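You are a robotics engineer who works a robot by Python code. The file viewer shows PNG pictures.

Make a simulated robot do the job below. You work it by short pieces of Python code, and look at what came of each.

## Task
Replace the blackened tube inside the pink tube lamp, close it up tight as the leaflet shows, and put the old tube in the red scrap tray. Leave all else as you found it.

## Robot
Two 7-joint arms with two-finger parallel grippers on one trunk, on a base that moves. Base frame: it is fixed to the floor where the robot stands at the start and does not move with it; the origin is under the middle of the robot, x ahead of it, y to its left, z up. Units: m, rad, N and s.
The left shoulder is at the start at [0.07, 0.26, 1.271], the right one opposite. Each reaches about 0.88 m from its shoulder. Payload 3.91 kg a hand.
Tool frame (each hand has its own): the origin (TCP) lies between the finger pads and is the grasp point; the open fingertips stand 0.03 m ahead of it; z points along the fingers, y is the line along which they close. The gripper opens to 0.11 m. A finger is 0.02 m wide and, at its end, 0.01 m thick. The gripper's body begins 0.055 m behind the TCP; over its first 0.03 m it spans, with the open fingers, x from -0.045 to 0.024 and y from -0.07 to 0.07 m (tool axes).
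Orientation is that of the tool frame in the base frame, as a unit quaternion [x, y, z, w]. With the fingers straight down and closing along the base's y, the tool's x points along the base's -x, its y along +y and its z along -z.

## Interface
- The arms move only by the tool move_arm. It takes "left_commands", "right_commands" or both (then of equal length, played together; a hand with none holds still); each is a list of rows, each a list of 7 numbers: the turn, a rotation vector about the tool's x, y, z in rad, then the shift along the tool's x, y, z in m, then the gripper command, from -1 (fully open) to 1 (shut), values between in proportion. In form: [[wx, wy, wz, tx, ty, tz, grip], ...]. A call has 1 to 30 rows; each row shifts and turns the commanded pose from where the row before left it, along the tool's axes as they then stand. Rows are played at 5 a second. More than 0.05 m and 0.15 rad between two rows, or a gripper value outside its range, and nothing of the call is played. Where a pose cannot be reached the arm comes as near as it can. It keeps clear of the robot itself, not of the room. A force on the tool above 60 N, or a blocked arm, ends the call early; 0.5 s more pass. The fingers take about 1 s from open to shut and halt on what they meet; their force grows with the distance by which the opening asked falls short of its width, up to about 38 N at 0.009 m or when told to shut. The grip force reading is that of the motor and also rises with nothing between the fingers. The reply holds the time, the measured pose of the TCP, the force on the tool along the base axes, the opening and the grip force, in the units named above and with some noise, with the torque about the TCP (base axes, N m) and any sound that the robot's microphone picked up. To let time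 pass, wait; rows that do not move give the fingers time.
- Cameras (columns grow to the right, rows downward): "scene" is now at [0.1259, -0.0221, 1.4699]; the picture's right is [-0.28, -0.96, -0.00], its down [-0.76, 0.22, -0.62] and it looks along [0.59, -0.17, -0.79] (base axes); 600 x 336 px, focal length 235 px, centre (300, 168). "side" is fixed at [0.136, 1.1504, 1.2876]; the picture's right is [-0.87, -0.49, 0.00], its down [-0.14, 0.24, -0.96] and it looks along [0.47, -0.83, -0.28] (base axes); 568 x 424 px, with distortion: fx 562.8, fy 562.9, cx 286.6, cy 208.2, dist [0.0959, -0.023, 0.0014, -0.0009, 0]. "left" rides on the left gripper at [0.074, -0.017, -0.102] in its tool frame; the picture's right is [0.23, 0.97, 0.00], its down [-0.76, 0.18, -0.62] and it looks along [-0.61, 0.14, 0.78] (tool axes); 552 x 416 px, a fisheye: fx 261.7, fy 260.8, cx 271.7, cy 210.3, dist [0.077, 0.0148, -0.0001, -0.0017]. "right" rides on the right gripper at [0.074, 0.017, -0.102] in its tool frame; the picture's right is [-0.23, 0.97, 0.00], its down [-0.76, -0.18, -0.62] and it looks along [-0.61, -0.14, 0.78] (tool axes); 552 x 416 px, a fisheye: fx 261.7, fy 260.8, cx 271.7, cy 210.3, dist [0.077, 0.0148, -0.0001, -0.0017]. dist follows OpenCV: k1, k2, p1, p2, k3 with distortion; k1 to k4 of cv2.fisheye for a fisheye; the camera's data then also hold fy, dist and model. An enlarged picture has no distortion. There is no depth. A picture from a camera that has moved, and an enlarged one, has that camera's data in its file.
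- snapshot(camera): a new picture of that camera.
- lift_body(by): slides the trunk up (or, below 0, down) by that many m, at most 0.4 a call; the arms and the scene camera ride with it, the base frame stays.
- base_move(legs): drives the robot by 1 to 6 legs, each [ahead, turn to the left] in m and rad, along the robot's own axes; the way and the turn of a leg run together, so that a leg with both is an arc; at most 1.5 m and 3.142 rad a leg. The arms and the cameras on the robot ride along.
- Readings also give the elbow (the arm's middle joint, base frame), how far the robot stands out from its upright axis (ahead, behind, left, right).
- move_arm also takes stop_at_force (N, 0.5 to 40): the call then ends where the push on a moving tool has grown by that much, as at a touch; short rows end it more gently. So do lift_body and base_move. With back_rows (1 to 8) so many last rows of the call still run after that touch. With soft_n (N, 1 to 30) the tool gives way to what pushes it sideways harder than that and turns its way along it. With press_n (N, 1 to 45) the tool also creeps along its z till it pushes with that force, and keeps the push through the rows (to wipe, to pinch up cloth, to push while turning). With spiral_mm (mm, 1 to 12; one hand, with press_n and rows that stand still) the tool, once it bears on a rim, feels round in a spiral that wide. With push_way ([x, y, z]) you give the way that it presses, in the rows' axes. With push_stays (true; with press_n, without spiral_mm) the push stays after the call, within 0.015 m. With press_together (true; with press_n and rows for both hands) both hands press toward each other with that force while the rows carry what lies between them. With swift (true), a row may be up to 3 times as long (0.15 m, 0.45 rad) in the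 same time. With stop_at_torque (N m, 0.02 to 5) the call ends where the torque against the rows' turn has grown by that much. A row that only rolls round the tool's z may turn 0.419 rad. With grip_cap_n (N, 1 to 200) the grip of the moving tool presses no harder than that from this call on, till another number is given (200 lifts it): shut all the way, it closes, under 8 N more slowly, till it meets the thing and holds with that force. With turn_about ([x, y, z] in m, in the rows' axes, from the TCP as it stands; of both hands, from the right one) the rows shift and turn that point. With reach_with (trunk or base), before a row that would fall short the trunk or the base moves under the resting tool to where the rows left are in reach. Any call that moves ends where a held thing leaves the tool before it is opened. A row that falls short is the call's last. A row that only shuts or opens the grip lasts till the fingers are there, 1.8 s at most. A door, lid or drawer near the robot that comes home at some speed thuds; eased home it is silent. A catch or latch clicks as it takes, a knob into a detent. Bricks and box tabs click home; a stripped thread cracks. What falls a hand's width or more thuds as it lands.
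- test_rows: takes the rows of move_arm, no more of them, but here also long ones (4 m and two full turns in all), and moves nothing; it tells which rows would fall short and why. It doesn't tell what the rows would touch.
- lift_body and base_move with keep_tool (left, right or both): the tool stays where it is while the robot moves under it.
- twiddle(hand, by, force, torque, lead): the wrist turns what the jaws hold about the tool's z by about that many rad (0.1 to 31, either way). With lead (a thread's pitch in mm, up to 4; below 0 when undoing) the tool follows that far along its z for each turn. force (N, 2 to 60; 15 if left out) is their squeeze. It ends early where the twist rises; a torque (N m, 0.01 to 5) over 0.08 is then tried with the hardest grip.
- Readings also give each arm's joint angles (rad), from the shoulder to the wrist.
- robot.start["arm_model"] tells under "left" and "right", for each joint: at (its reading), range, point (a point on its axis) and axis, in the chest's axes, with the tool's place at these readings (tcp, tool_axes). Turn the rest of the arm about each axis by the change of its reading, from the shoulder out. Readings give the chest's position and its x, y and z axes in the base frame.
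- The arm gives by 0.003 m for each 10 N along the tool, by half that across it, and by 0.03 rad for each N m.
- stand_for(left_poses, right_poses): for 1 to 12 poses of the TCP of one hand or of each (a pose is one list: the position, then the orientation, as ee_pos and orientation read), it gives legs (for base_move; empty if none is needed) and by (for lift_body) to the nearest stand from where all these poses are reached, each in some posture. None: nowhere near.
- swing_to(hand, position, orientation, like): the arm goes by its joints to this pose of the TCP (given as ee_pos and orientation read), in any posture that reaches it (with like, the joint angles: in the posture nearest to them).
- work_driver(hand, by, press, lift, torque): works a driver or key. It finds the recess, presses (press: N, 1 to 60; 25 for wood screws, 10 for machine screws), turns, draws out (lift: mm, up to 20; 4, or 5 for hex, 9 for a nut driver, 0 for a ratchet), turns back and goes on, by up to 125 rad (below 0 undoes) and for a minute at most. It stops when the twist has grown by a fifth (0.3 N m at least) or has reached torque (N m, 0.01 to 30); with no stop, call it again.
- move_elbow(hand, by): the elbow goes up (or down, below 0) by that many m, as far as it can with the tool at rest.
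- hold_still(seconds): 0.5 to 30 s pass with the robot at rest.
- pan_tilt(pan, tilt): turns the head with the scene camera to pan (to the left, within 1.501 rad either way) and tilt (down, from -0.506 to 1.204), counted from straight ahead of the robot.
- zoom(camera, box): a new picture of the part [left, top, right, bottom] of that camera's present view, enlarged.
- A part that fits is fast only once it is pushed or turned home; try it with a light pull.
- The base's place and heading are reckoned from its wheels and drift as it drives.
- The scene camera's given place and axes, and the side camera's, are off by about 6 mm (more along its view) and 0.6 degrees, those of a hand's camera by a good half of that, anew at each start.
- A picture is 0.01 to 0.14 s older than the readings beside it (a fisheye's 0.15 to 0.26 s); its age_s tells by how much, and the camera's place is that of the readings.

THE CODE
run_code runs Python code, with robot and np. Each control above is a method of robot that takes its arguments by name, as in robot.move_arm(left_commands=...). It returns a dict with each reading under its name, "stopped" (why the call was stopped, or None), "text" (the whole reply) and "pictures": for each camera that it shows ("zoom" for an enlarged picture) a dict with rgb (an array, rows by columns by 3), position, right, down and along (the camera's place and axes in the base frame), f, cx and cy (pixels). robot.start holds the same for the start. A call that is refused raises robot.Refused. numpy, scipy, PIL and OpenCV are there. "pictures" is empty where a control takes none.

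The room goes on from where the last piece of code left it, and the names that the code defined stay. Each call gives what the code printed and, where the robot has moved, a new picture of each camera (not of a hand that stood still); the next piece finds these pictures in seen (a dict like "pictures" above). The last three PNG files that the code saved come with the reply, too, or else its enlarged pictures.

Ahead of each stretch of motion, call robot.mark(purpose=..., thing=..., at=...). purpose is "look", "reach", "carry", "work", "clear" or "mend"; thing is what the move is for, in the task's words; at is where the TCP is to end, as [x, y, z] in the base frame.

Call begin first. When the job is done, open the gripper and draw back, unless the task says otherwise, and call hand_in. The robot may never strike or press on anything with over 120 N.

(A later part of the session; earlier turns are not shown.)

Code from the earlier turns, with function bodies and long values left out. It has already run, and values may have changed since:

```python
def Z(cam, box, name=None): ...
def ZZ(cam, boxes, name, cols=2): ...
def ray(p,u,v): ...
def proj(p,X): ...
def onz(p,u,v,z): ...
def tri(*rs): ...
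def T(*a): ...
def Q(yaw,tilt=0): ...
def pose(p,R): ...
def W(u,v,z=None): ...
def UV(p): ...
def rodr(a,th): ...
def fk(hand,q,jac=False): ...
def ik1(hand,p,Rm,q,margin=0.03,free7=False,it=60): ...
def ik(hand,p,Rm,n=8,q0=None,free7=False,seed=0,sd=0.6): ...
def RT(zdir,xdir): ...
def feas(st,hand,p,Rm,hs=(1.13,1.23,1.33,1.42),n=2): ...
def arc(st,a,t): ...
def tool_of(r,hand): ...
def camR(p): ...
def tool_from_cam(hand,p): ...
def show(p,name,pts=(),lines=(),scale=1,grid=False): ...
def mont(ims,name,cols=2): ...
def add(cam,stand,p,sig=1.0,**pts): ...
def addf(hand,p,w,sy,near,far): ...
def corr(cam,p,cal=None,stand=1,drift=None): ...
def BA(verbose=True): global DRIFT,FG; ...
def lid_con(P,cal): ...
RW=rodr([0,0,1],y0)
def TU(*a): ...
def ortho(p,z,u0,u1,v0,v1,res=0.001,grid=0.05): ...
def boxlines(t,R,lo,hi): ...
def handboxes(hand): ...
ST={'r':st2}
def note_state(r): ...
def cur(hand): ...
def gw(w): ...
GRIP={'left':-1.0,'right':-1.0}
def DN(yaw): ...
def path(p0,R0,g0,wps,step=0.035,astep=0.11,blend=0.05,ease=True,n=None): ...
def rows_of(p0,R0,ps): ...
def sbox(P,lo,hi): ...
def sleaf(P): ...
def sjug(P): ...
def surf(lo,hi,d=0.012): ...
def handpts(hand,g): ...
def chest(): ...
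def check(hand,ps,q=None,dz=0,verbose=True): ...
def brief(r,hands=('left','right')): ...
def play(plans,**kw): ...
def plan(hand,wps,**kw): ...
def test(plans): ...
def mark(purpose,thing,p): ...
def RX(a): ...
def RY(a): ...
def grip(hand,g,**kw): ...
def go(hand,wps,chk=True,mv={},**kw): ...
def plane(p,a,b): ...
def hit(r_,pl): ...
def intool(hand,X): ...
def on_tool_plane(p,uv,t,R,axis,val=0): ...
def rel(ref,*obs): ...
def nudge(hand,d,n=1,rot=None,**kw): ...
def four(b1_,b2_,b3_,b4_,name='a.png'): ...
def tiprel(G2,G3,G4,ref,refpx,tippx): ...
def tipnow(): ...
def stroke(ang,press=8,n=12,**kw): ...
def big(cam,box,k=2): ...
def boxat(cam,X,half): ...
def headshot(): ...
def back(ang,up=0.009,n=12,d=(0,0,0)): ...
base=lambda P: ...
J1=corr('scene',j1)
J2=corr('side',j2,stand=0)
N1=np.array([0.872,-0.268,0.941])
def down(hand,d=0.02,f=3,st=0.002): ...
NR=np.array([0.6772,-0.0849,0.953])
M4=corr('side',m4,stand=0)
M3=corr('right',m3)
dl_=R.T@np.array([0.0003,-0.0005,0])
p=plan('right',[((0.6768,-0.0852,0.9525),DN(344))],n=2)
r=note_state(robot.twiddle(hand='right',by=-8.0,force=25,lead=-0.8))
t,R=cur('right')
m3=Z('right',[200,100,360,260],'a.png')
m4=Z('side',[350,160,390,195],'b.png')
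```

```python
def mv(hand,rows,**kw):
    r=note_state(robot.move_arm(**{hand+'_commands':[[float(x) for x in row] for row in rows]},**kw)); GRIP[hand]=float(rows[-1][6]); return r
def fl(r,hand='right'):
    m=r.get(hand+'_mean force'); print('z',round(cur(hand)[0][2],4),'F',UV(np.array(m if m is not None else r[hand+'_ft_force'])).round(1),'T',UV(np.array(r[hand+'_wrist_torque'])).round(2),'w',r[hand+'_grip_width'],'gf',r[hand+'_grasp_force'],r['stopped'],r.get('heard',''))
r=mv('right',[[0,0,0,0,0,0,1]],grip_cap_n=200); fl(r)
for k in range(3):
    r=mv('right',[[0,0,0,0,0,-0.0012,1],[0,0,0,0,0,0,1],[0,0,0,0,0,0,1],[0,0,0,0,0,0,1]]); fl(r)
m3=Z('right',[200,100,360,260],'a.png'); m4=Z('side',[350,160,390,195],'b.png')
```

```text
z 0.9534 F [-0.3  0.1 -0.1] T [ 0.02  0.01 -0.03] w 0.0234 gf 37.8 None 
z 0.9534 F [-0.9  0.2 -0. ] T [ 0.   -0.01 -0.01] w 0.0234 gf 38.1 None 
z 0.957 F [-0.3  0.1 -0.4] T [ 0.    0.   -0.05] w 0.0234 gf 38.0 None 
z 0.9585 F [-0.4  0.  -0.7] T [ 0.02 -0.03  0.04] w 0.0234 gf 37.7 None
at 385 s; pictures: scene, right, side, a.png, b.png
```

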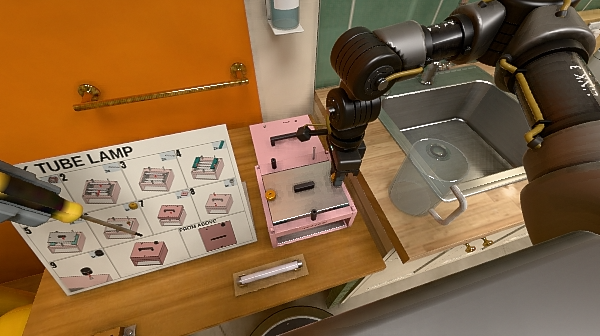

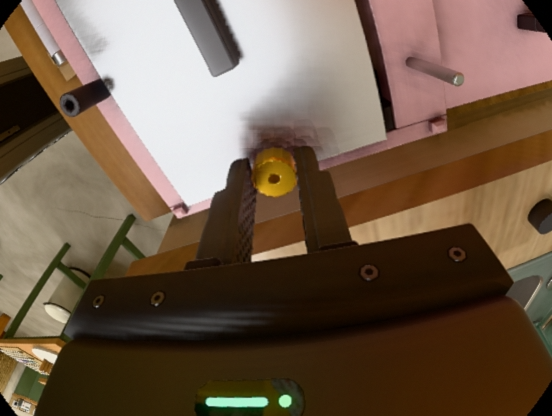

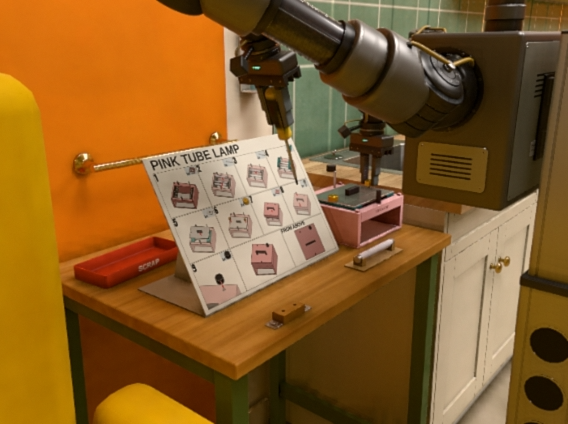

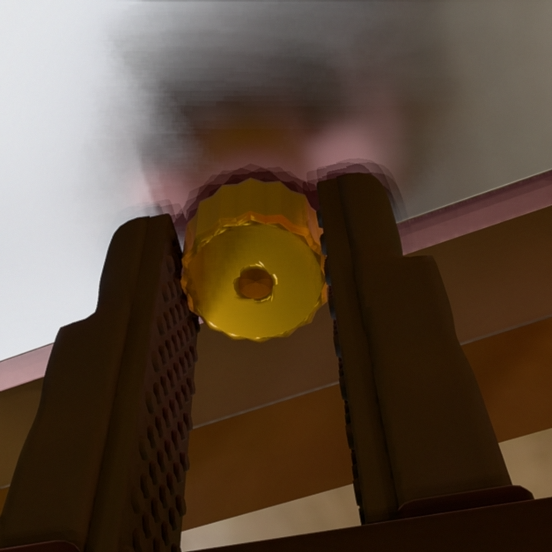

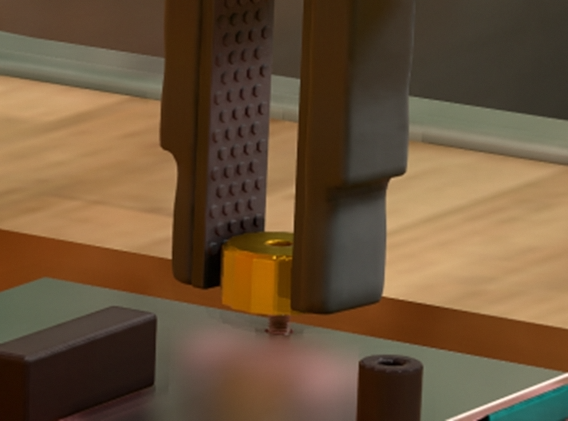

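```python
NRg=cur('right'); print(NRg)
r=mv('right',[[0,0,0,0,0,-0.003,1]]*4,stop_at_force=10); fl(r)
if not r['stopped']:
    t,R=cur('right'); mark('carry','right thumb nut',N1)
    go('right',[(t+[0.003,0,0.04],DN(250),None,0.025),(N1+[-0.005,0,0.06],DN(185),None,0.03),(N1+[0,0,0.008],DN(180))],step=0.028,astep=0.13)
    down('right',0.016,3)
m3=Z('right',[200,100,360,260],'a.png')
```

```text
(array([ 0.677 , -0.0847,  0.9585]), array([[ 0.1636,  0.9865, -0.0059],
       [ 0.9865, -0.1635,  0.0084],
       [ 0.0074, -0.0072, -0.9999]]))
z 0.9688 F [ 0.8  0.3 -0.3] T [-0.04 -0.03  0.02] w 0.0234 gf 38.3 None 
right 15 rows; ik fails [] q end [ 1.76  0.6  -2.03  1.19 -1.3   0.28 -0.98] elbow [ 0.648 -0.336  1.264] near {('counter', 'finger'): (0.011, 14)}
t 389.9 stopped None chest z 1.2148
  right [ 0.8694 -0.2676  0.9522] F [-0.1  0.6 -0.7] T [ 0.   -0.01 -0.06] w 0.0234 gf 38.0 q [1.829, 0.6, -2.154, 1.251, -1.216, 0.33, -0.92]
  > right joints allow a turn about the tool's z of: [4.014, -2.269]
  now [ 0.8702 -0.2682  0.9512] z [ 0.0056 -0.0017 -1.    ] x [ 1.     -0.001   0.0056]
t 391.8 stopped stopped in row 7 (right hand): the force on the tool changed by as much as was asked; the commanded pose now lies on the row's line, as far along as the tool got chest z 1.2147
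  right [ 0.8716 -0.2689  0.9423] F [0.9 0.3 0.8] T [ 0.03 -0.    0.02] w 0.0234 gf 37.8 q [1.806, 0.595, -2.154, 1.236, -1.203, 0.325, -0.925]
  > right joints allow a turn about the tool's z of: [4.014, -2.269]
  > stopped in row 7 (right hand): the force on the tool changed by as much as was asked; the commanded pose now lies on the row's line, as far along as the tool got
  now [ 0.8708 -0.2693  0.9404]
at 392 s; pictures: scene, right, side, a.png
```

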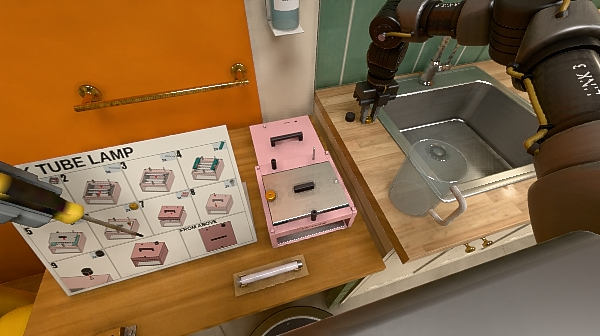

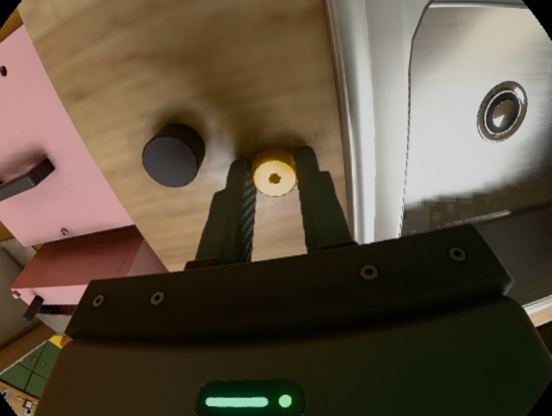

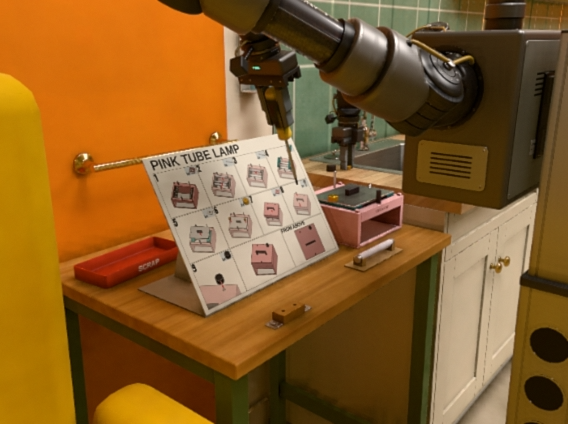

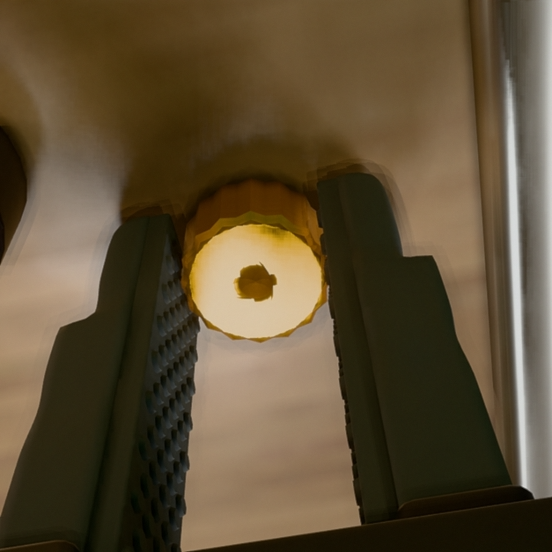

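```python
N1set=cur('right')
mark('clear','right thumb nut',N1set[0]+[0,0,0.05])
grip('right',gw(0.036))
NL=np.array([0.677,0.0815,0.9515])
for yaw in range(-30,260,15):
    f_,b_,c_=handpts('right',gw(0.034)); R=DN(yaw)
    print(yaw,[round(float(sleaf(P@R.T+NL).min()),3) for P in (f_,b_,c_)],end=' | ')
t,R=cur('right')
bx=[((-0.026,-0.06,-0.103),(0.024,0.06,-0.055)),((-0.045,-0.02,-0.103),(0,0.02,-0.06)),((0.062,-0.001,-0.132),(0.104,0.035,-0.092))]
ims=[show(corr(cam,Z(cam,box),stand=stn),None,[],sum([boxlines(W(*t),RW@R,*b) for b in bx],[])) for cam,box,stn in (('scene',[335,60,415,130],1),('side',[315,85,385,175],0))]
mont(ims,'a.png')
```

```text
t 392.4 stopped None chest z 1.2147
  right [ 0.8719 -0.269   0.942 ] F [ 0.4 -0.8 -0.1] T [-0.01 -0.    0.  ] w 0.036 gf 0.1 q [1.806, 0.595, -2.154, 1.236, -1.203, 0.323, -0.925]
  > left_mean force: [-0.21, 0.04, -0.62]
  > right_mean force: [-0.21, 0.04, 0.28]
  > right joints allow a turn about the tool's z of: [4.014, -2.269]
-30 [0.03, 0.013, 0.089] | -15 [0.03, 0.008, 0.101] | 0 [0.032, 0.016, 0.113] | 15 [0.03, 0.028, 0.124] | 30 [0.03, 0.025, 0.133] | 45 [0.033, 0.028, 0.139] | 60 [0.038, 0.028, 0.14] | 75 [0.045, 0.025, 0.138] | 90 [0.049, 0.027, 0.133] | 105 [0.042, 0.018, 0.126] | 120 [0.036, 0.008, 0.116] | 135 [0.032, 0.013, 0.103] | 150 [0.03, 0.013, 0.089] | 165 [0.03, 0.009, 0.074] | 180 [0.032, 0.018, 0.058] | 195 [0.03, 0.03, 0.031] | 210 [0.03, 0.039, 0.006] | 225 [0.033, 0.045, -0.001] | 240 [0.038, 0.047, -0.002] | 255 [0.045, 0.044, 0.005] |
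at 392 s; pictures: scene, right, side, a.png
```

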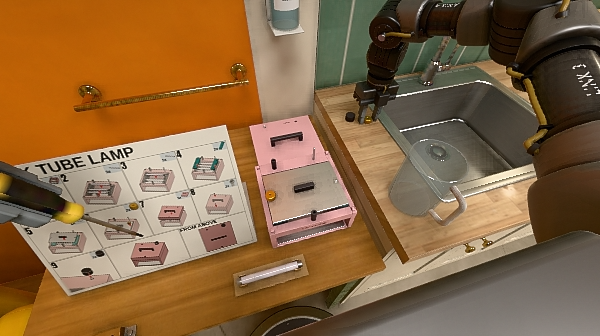

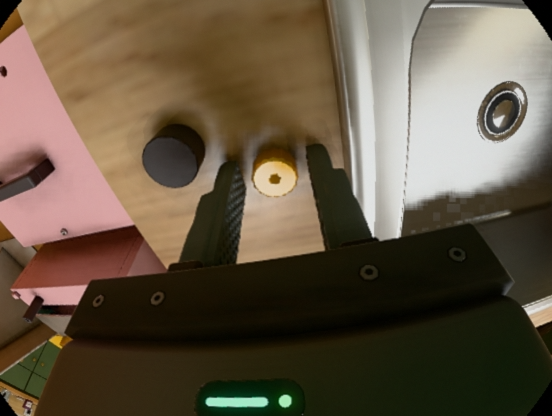

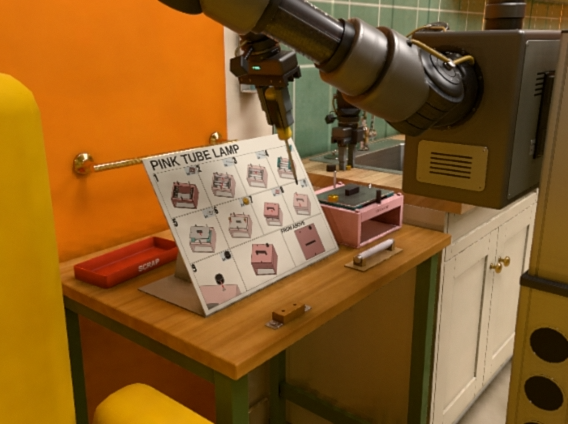

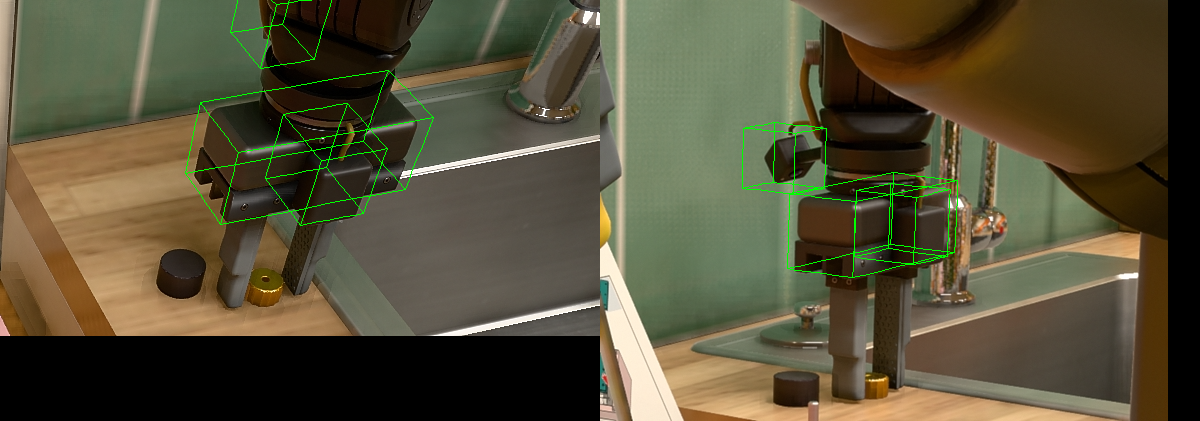

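```python
t,R=cur('right')
mark('reach','left thumb nut',NL)
p=plan('right',[(t+[-0.005,0,0.06],DN(172),None,0.03),((0.73,-0.05,1.03),DN(85),None,0.05),(NL+[0,-0.003,0.06],DN(33),None,0.02),(NL+[0,0,0.035],DN(30))],astep=0.135)
check('right',p[2]); test({'right':p}); r=play({'right':p}); print(cur('right'))
m1=Z('right',[200,80,360,240],'a.png')
```

```text
right 23 rows; ik fails [] q end [ 1.74  0.11 -1.65  1.96 -1.45  0.13  2.91] elbow [ 0.699 -0.152  1.277] near {('counter', 'finger'): (0.014, 0)}
every row is in reach
t 397.6 stopped None chest z 1.2149
  right [0.6752 0.082  0.99  ] F [ 0.7  0.  -0.1] T [0.   0.03 0.01] w 0.036 gf 0.1 q [1.887, 0.084, -1.827, 1.986, -1.232, 0.199, 2.941]
  > right joints allow a turn about the tool's z of: [0.0, -6.109]
(array([0.6749, 0.0832, 0.9895]), array([[-0.8641, -0.5033, -0.0034],
       [-0.5033,  0.8641,  0.0029],
       [ 0.0015,  0.0042, -1.    ]]))
at 398 s; pictures: scene, right, side, a.png
```

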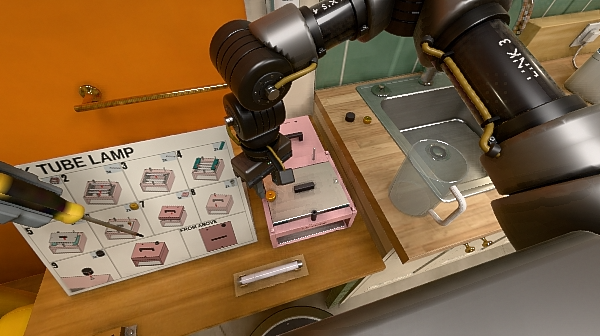

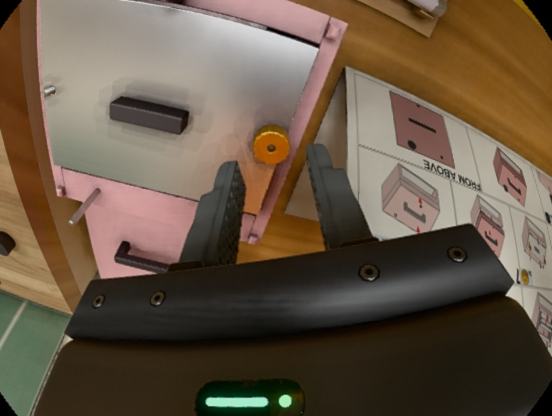

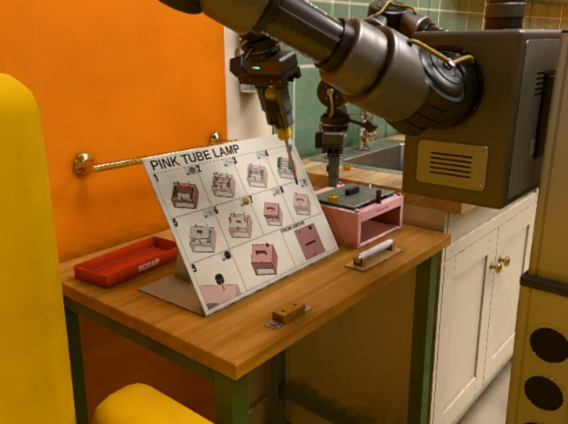

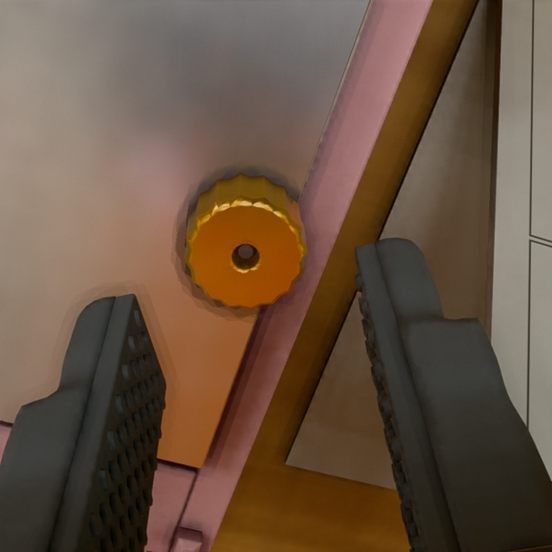

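```python
M1=corr('right',m1); X=UV(onz(M1,246,257,0.9297)); print(X,TU((M1,246,257),(J1,161,201),(J2,111,244)))
NL=np.array([X[0],X[1],0.9515])
go('right',[(NL,DN(33),gw(0.034))],step=0.016)
def nutoff(px=None,ztop=0.9297):
    t,R=cur('right'); p=corr('right',Z('right',[200,100,360,260]))
    return t,R,p
t,R,M3=nutoff(); show(M3,'a.png',[W(*(t+R@np.array([0,0,t[2]-0.9297])))]); print(proj(M3,W(*(t+R@np.array([0,0,t[2]-0.9297])))))
```

```text
[0.6774 0.0825 0.9297] (array([0.6772, 0.0821, 0.93  ]), [0.0003, 0.0008, 0.0007])
right 5 rows; ik fails [] q end [ 1.81  0.07 -1.89  1.96 -1.21  0.12  2.87] elbow [ 0.695 -0.139  1.297] near {('lamp', 'finger'): (0.005, 4), ('leaf', 'finger'): (0.029, 3), ('leaf', 'body'): (0.024, 4)}
t 398.9 stopped None chest z 1.2149
  right [0.6796 0.0809 0.9508] F [0.9 0.5 0.5] T [-0.02 -0.01 -0.01] w 0.0343 gf 0.0 q [1.812, 0.07, -1.88, 1.957, -1.215, 0.112, 2.871]
  > right joints allow a turn about the tool's z of: [0.175, -5.934]
  now [0.6798 0.0805 0.9506] z [ 0.0024 -0.0013 -1.    ] x [-0.8413 -0.5406 -0.0013]
[254.4288 274.9118]
at 399 s; pictures: scene, right, side, a.png
```

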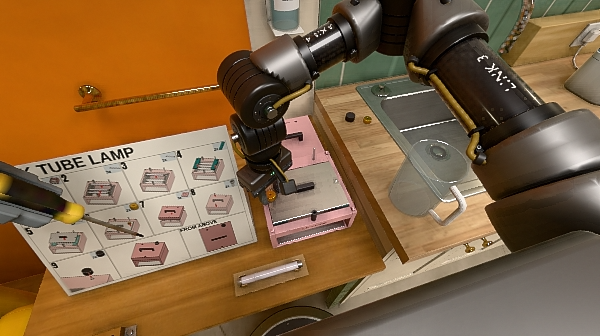

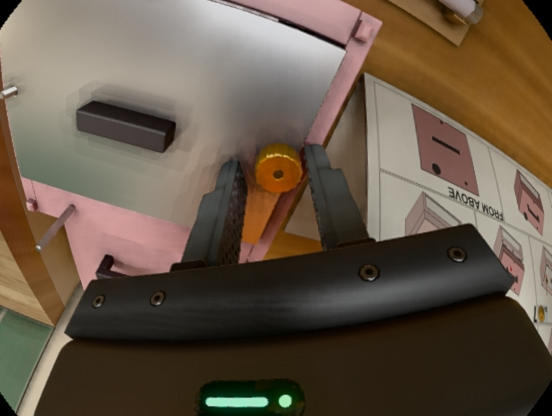

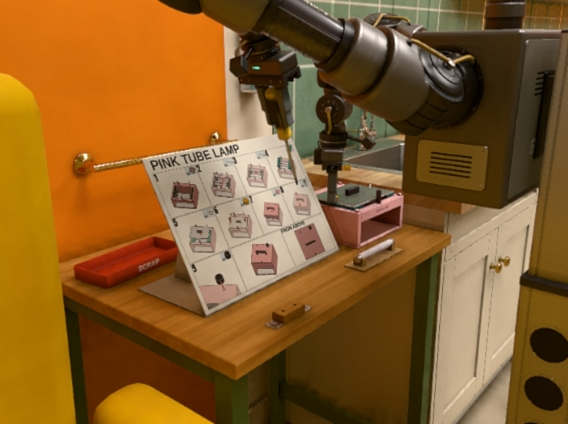

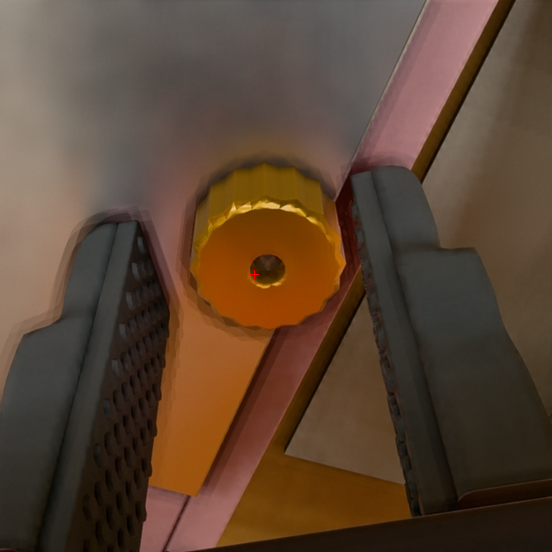

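```python
e=on_tool_plane(M3,(267,271),t,R,2,t[2]-0.9297); print(e)
mark('work','left thumb nut',NL)
r=mv('right',[[0,0,0,e[0],e[1],-0.0018,gw(0.031)],[0,0,0,0,0,0,1]],grip_cap_n=200); fl(r); print(cur('right')[0])
r=mv('right',[[0,0,-0.12,0,0,0,1]]*4+[[0,0,-0.26,0,0,0,1]]*4); fl(r); t,R=cur('right'); print(t,np.degrees(np.arctan2(-R[1,0],-R[0,0])))
n1=Z('scene',[195,110,315,220],'a.png'); n2=Z('side',[280,110,380,215],'b.png'); t,R,M3=nutoff(); show(M3,'c.png',[W(*(t+R@np.array([0,0,t[2]-0.9297])))])
```

```text
[0.0003 0.0021 0.0209]
z 0.9513 F [-0.7 -0.3  0.2] T [-0.   -0.04  0.03] w 0.0236 gf 38.3 None 
[0.6778 0.0829 0.9513]
z 0.9515 F [-3.8 -1.5  0.4] T [ 0.01 -0.02 -0.04] w 0.0236 gf 37.8 None 
[0.6765 0.0841 0.9515] 120.13108591055006
at 402 s; pictures: scene, right, side, a.png, b.png, c.png
```

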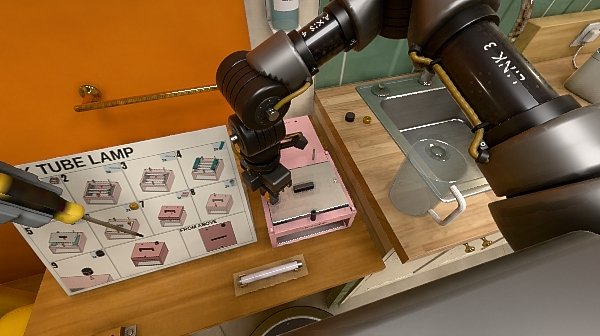

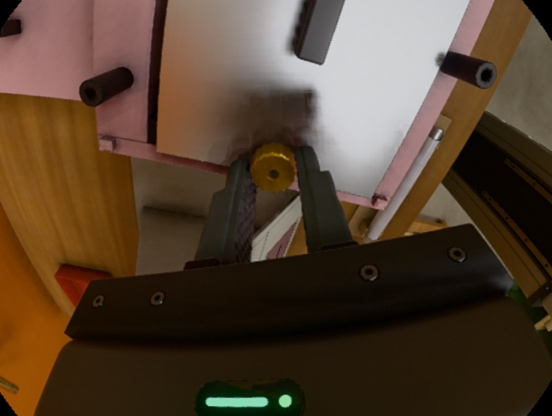

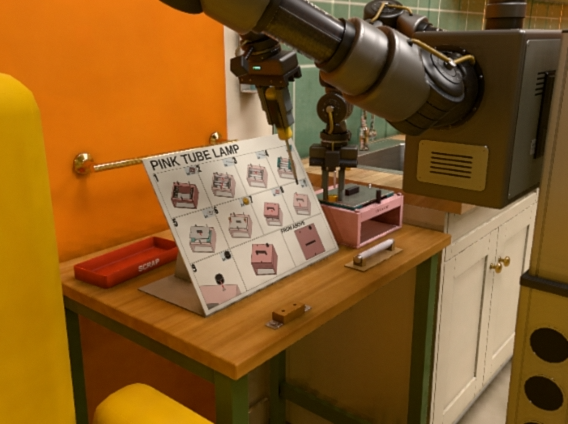

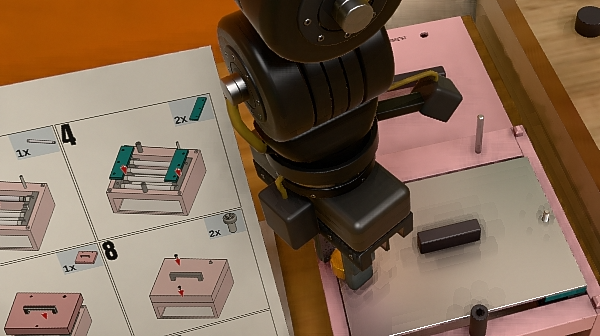

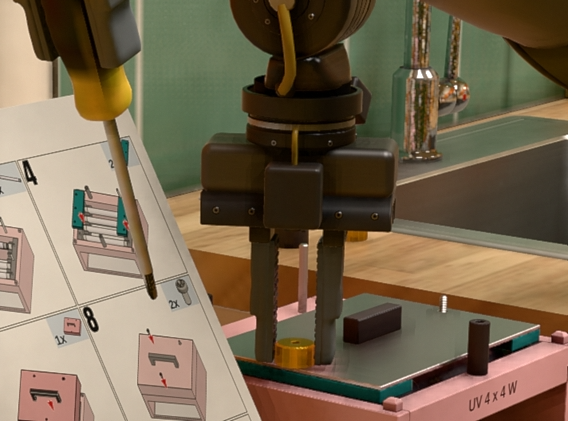

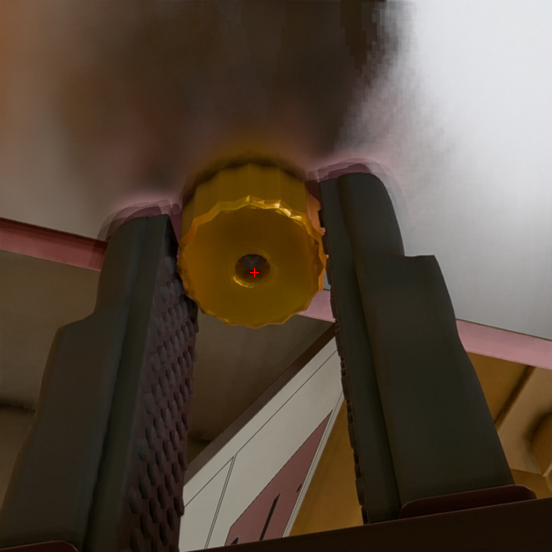

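```python
HIST=[]
def nutshot(X):
    b=boxat('side',X,14); p=corr('side',Z('side',b),stand=0); im=show(p,None,[W(X[0],X[1],zz) for zz in (0.9297,0.9319)]); HIST.append(im.crop((134,90,434,330)))
SA=2.65
def cycle(sgn,lead=0.0003,go_=gw(0.033)):
    return [[0,0,0,0,0,0,go_]]+[[0,0,-sgn*SA/7,0,0,0,go_]]*7+[[0,0,0,0,0,sgn*lead,go_],[0,0,0,0,0,0,1]]+[[0,0,sgn*SA/7,0,0,0,1]]*7
t,R=cur('right'); dl_=R.T@np.array([-0.0004,-0.0002,0])
r=mv('right',[[0,0,0,dl_[0],dl_[1],0,1]]+[[0,0,-0.37,0,0,0,1]]*3); fl(r); nutshot(np.array([0.677,0.082,0.9297]))
for k in range(3):
    r=mv('right',cycle(-1)); fl(r); print(r['right_joint angles'][-1]); nutshot(np.array([0.677,0.082,0.9297]))
    if r['stopped']: break
mont(HIST,'a.png',4)
```

```text
z 0.9516 F [-4.9 -3.6  1.3] T [ 0.03 -0.   -0.04] w 0.0236 gf 37.8 None 
z 0.9531 F [-1.7 -3.8  1.5] T [ 0.06 -0.06  0.  ] w 0.0236 gf 38.0 None 
0.291
z 0.9523 F [-4.2 -1.1  1.1] T [-0.03  0.14  0.  ] w 0.0236 gf 38.0 None 
0.284
z 0.9525 F [ 0.4 -0.9  3.8] T [-0.03  0.05 -0.04] w 0.0235 gf 38.0 None 
0.288
at 418 s; pictures: scene, right, side, a.png
```

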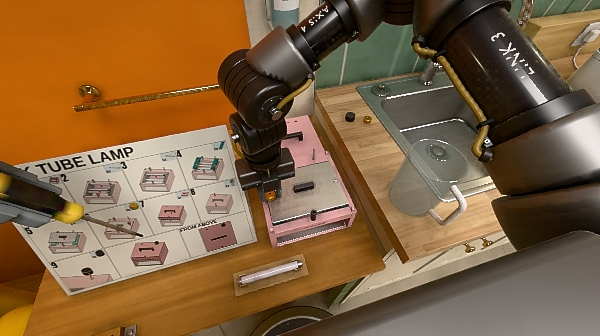

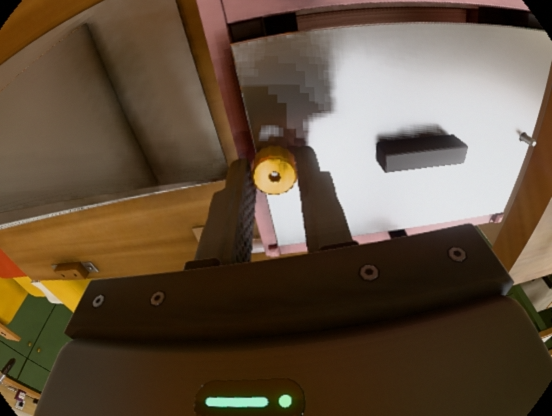

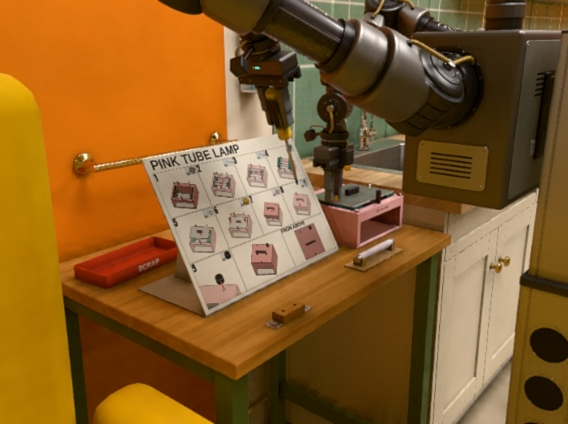

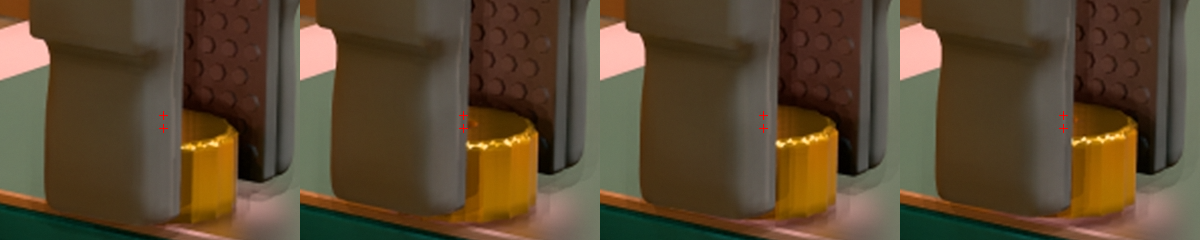

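```python
HIST=HIST[-1:]
for k in range(4):
    rows=cycle(-1)
    if k==0:
        R=DN(31); dl_=R.T@np.array([-0.0003,-0.0003,0]); rows[8][3]=dl_[0]; rows[8][4]=dl_[1]
    r=mv('right',rows); fl(r); nutshot(np.array([0.677,0.082,0.9297]))
    if r['stopped']: break
mont(HIST,'a.png',5)
t,R,M3=nutoff(); show(M3,'c.png',[W(*(t+R@np.array([0,0,t[2]-0.9319])))]); print(t)
```

```text
z 0.9531 F [ 0.6 -2.8  0.3] T [ 0.07 -0.01 -0.01] w 0.0234 gf 37.9 None 
z 0.9541 F [-0.3 -3.   1.6] T [0.   0.03 0.  ] w 0.0237 gf 38.2 None 
z 0.9538 F [-0.6 -3.4  0.1] T [ 0.04 -0.01  0.  ] w 0.0236 gf 37.8 None 
z 0.9531 F [-0.4 -2.9  1.9] T [-0.09 -0.03  0.  ] w 0.023 gf 38.1 None 
[0.6762 0.0822 0.9531]
at 437 s; pictures: scene, side, a.png, c.png
```

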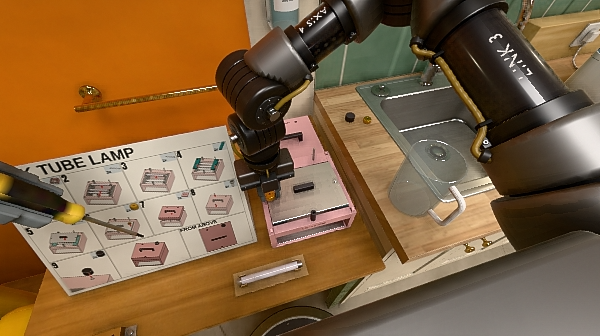

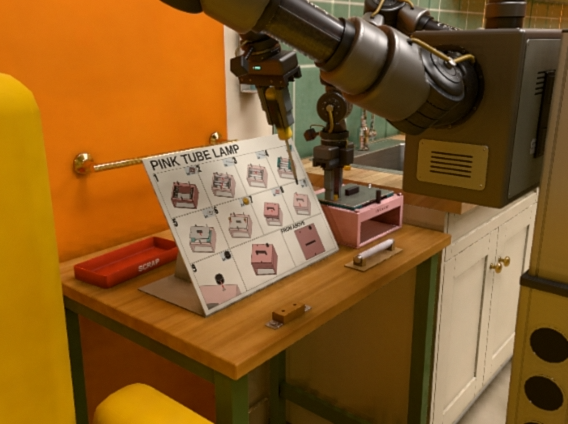

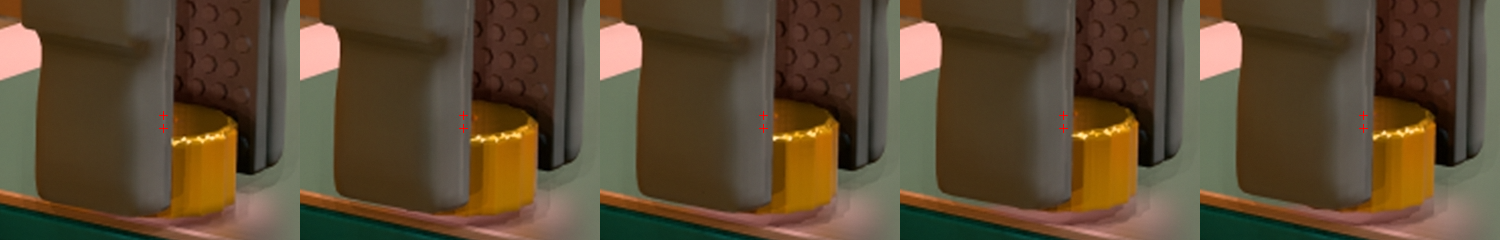

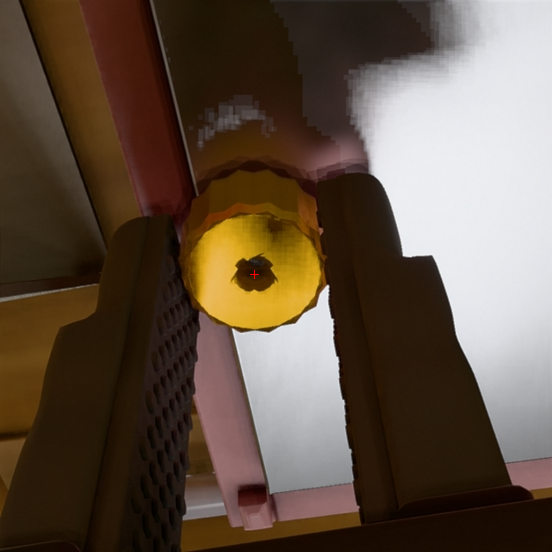

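```python
t,R=cur('right'); NLg=(t,R); dl_=R.T@np.array([0,-0.0005,0])
r=mv('right',[[0,0,0,dl_[0],dl_[1],-0.0015,1]]+[[0,0,0,0,0,-0.002,1]]*2+[[0,0,0,0,0,-0.003,1]]*4,stop_at_force=8); fl(r)
t,R,M3=nutoff(); show(M3,'c.png',[W(*(t+R@np.array([0,0,0.0212])))]); print(t)
```

```text
z 0.9707 F [ 0.4  0.6 -0.9] T [ 0.   -0.01 -0.01] w 0.023 gf 38.0 None 
[0.6781 0.0807 0.9707]
at 439 s; pictures: scene, right, side, c.png
```

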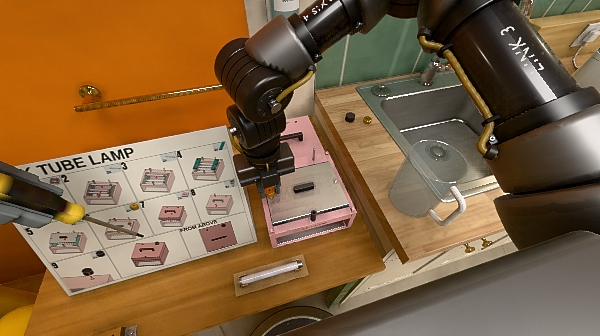

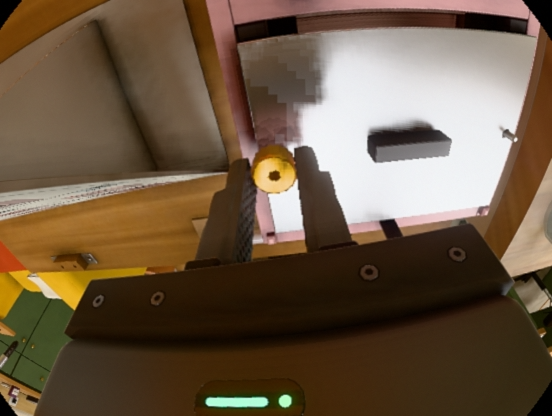

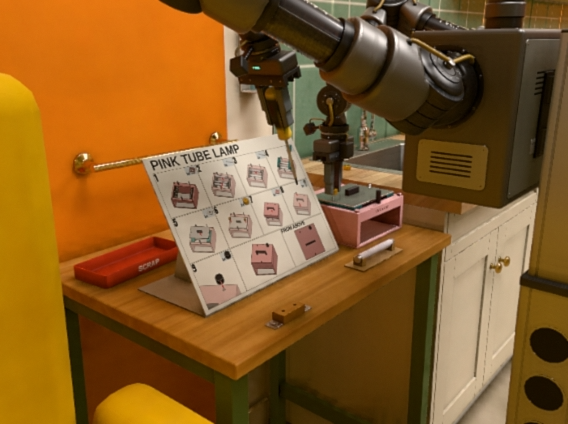

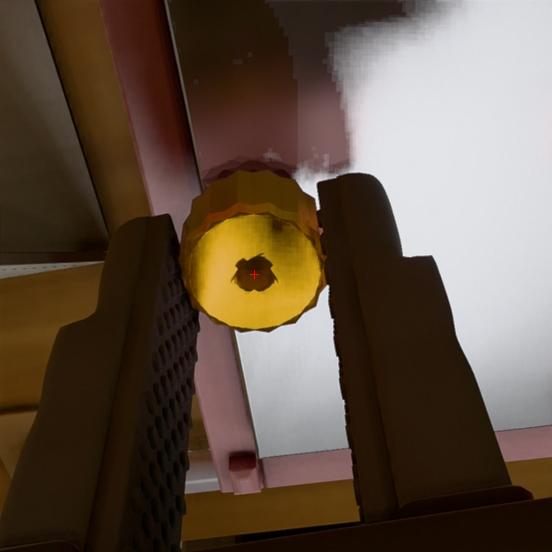

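```python
N2=np.array([0.866,-0.188,0.941])
t,R=cur('right'); mark('carry','left thumb nut',N2)
go('right',[(t+[0,-0.01,0.045],DN(175),None,0.025),((0.80,-0.10,1.02),DN(115),None,0.04),(N2+[-0.003,0,0.055],DN(92),None,0.025),(N2+[0,0,0.008],DN(90))],step=0.03,astep=0.13)
r=down('right',0.016,3); N2set=cur('right')
m3=Z('right',[200,100,360,260],'a.png'); o1=Z('scene',[255,140,360,230],'b.png'); o2=Z('side',[315,160,405,220],'c.png')
```

```text
right 17 rows; ik fails [] q end [ 1.87  0.47 -2.24  1.37 -1.1   0.36  0.9 ] elbow [ 0.664 -0.292  1.299] near {('counter', 'finger'): (0.011, 16)}
t 443.0 stopped None chest z 1.2129
  right [ 0.8623 -0.1872  0.9499] F [ 0.2  0.3 -0.4] T [0.01 0.02 0.02] w 0.023 gf 37.5 q [1.862, 0.483, -2.194, 1.384, -1.138, 0.342, 0.894]
  > right joints allow a turn about the tool's z of: [2.269, -4.014]
  now [ 0.8632 -0.1873  0.9491] z [ 0.001   0.0009 -1.    ] x [ 0.0028 -1.     -0.0009]
t 444.9 stopped stopped in row 7 (right hand): the force on the tool changed by as much as was asked; the commanded pose now lies on the row's line, as far along as the tool got chest z 1.2129
  right [ 0.8636 -0.1862  0.9429] F [ 0.  -0.2 -0.1] T [-0.05 -0.03  0.05] w 0.023 gf 37.8 q [1.845, 0.478, -2.192, 1.372, -1.129, 0.333, 0.89]
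  > right joints allow a turn about the tool's z of: [2.269, -4.014]
  > stopped in row 7 (right hand): the force on the tool changed by as much as was asked; the commanded pose now lies on the row's line, as far along as the tool got
  now [ 0.8641 -0.1862  0.9415]
at 445 s; pictures: scene, right, side, a.png, b.png, c.png
```

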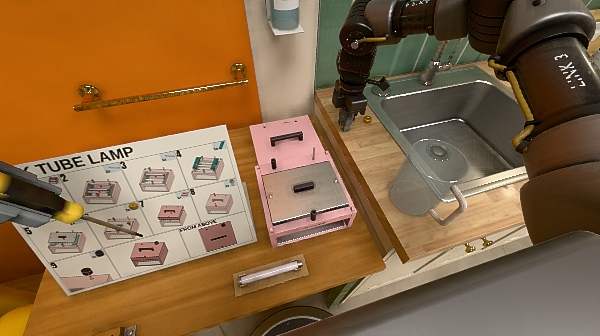

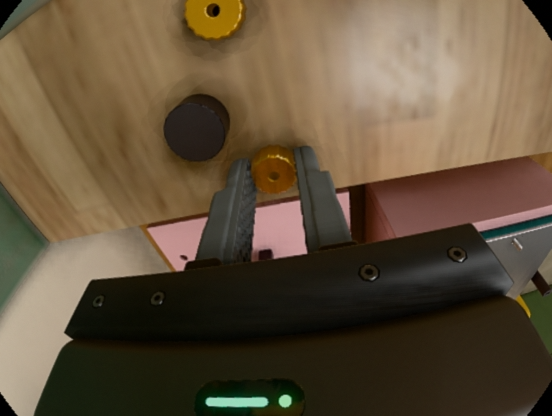

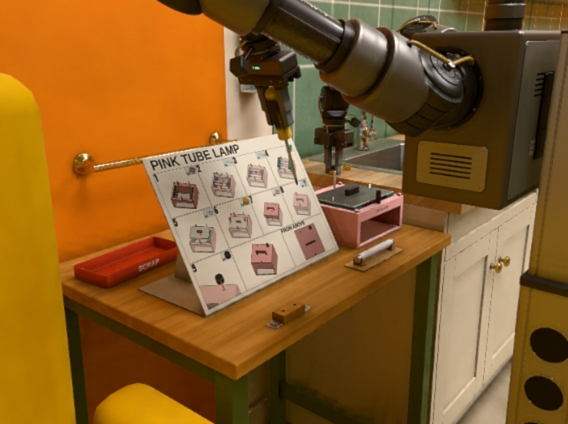

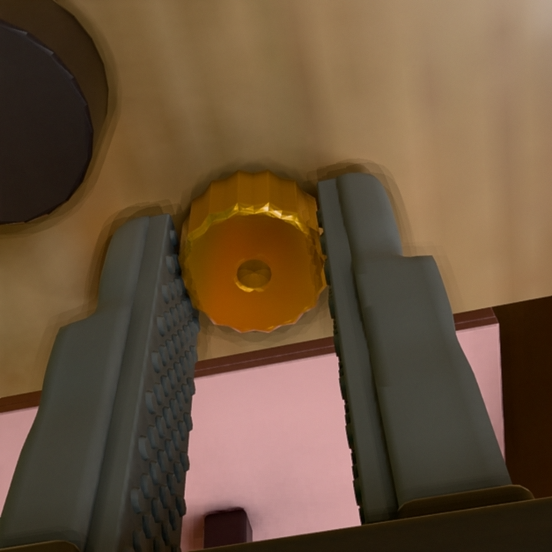

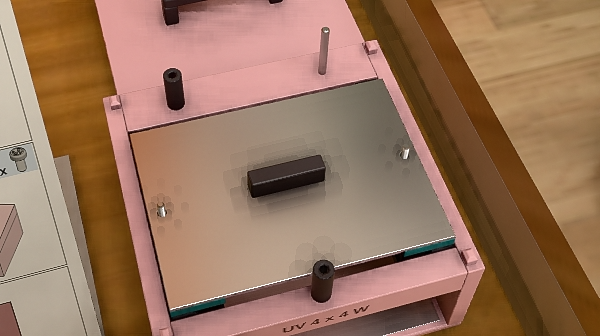

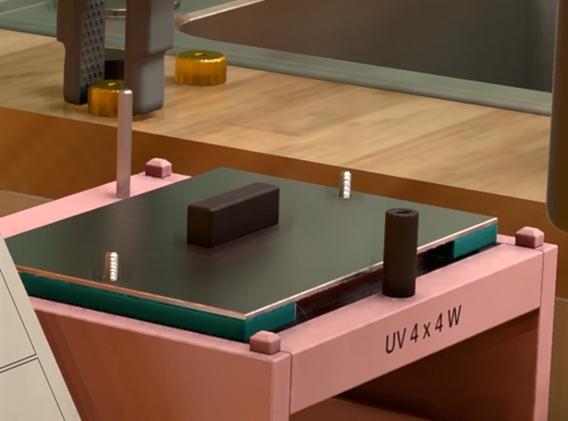

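```python
t,R=cur('right'); mark('clear','left thumb nut',t+[0,0,0.05])
grip('right',gw(0.034))
PH=np.array([0.677,-0.001,0.9515]); mark('reach','reflector plate',PH)
go('right',[(t+[-0.003,0,0.065],None,None,0.03),(PH+[0.005,-0.003,0.075],DN(90),gw(0.03),0.03),(PH+[0,0,0.035],DN(90))])
m1=Z('right',[190,60,390,260],'a.png'); pw=Z('right',[60,0,500,260],'b.png')
```

```text
t 445.4 stopped None chest z 1.2129
  right [ 0.8651 -0.186   0.9433] F [ 0.2 -0.2  0.2] T [-0.01 -0.02  0.01] w 0.0341 gf 0.0 q [1.843, 0.478, -2.194, 1.367, -1.129, 0.335, 0.885]
  > left_mean force: [-0.02, -0.15, -0.56]
  > right_mean force: [-0.15, 0.17, 0.6]
  > right joints allow a turn about the tool's z of: [2.269, -4.014]
right 12 rows; ik fails [] q end [ 1.92  0.29 -1.9   2.14 -1.2   0.16  1.82] elbow [ 0.676 -0.225  1.331] near {('counter', 'finger'): (0.015, 0)}
t 448.9 stopped None chest z 1.2124
  right [0.6755 0.0002 0.988 ] F [ 0.3 -0.4  0.1] T [-0.01 -0.    0.01] w 0.0303 gf 0.1 q [1.92, 0.29, -1.892, 2.149, -1.211, 0.162, 1.834]
  > right joints allow a turn about the tool's z of: [1.047, -4.887]
  now [0.6766 0.0009 0.9869] z [ 0.0031 -0.0007 -1.    ] x [ 0.0004 -1.      0.0007]
at 449 s; pictures: scene, right, side, a.png, b.png
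```

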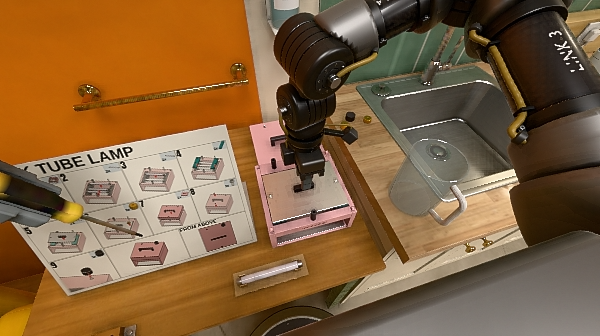

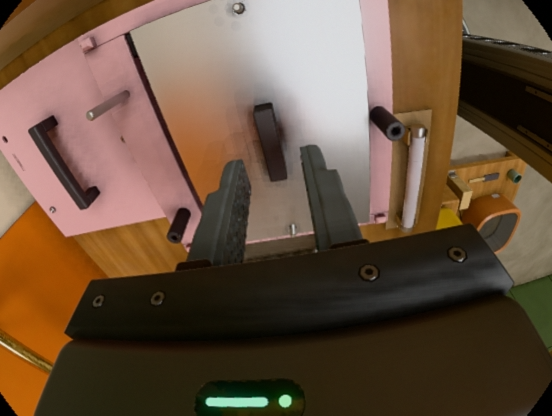

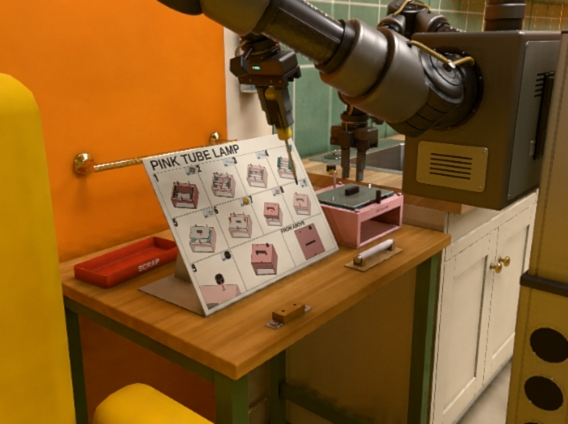

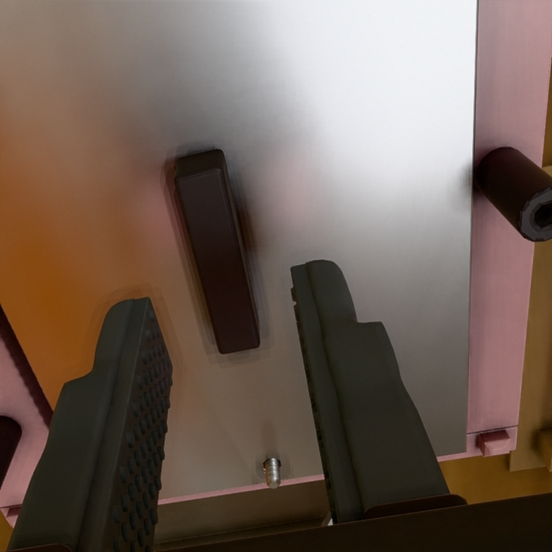

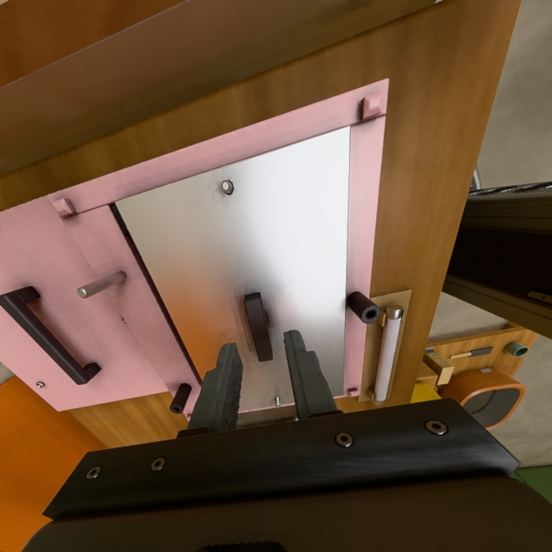

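```python
M1=corr('right',m1); PW=corr('right',pw)
cs=np.array([UV(onz(M1,*uv,0.9328)) for uv in [(175,177),(222,169),(219,354),(260,347)]]); print(cs,cs.mean(0))
a,b=UV(onz(PW,350,126,0.9165)),UV(onz(PW,343,396,0.9165)); print(a,b,np.degrees(np.arctan2(-(b-a)[0],(b-a)[1])), UV(onz(PW,115,203,0.9165)))
print('studs',UV(onz(PW,227,187,0.9185)),UV(onz(M1,272,463,0.9165)))
yawL=np.degrees(np.arctan2(-(b-a)[0],(b-a)[1]))
PH=np.array([cs.mean(0)[0],cs.mean(0)[1],0.9515])
go('right',[(PH,DN(90+yawL),gw(0.026))],step=0.015)
r=mv('right',[[0,0,0,0,0,0,1]]); fl(r); PLg=cur('right'); print(PLg)
plref={'a':Z('right',[190,60,390,260],'a.png'),'b':Z('scene',[255,140,360,230],'b.png'),'c':Z('right',[60,0,500,260],'c.png')}
```

```text
[[ 0.6835 -0.0251  0.9328]
 [ 0.6725 -0.0244  0.9328]
 [ 0.6844  0.0241  0.9328]
 [ 0.6728  0.0244  0.9328]] [ 0.6783 -0.0002  0.9328]
[ 0.6107 -0.0918  0.9165] [0.6123 0.0929 0.9165] -0.4903422506716891 [ 0.7453 -0.0923  0.9165]
studs [ 0.678  -0.0839  0.9185] [0.6788 0.0823 0.9165]
right 5 rows; ik fails [] q end [ 1.84  0.28 -1.94  2.11 -1.19  0.08  1.81] elbow [ 0.685 -0.22   1.302] near {('lamp', 'finger'): (0.005, 4)}
t 450.4 stopped None chest z 1.2134
  right [ 0.678  -0.0005  0.9534] F [-0.2  0.7  0.2] T [-0.01 -0.01  0.01] w 0.0272 gf 0.0 q [1.852, 0.278, -1.946, 2.119, -1.182, 0.077, 1.817]
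  > right joints allow a turn about the tool's z of: [1.222, -4.887]
  now [0.6791 0.0005 0.9511] z [ 0.0018 -0.0006 -1.    ] x [-0.0086 -1.      0.0005]
z 0.9509 F [-2.1  0.1  0. ] T [0.03 0.05 0.04] w 0.0115 gf 38.4 None 
(array([ 0.6781, -0.0004,  0.9509]), array([[-0.0068, -1.    , -0.0001],
       [-1.    ,  0.0068, -0.0023],
       [ 0.0023,  0.0001, -1.    ]]))
at 451 s; pictures: scene, right, side, a.png, b.png, c.png
```

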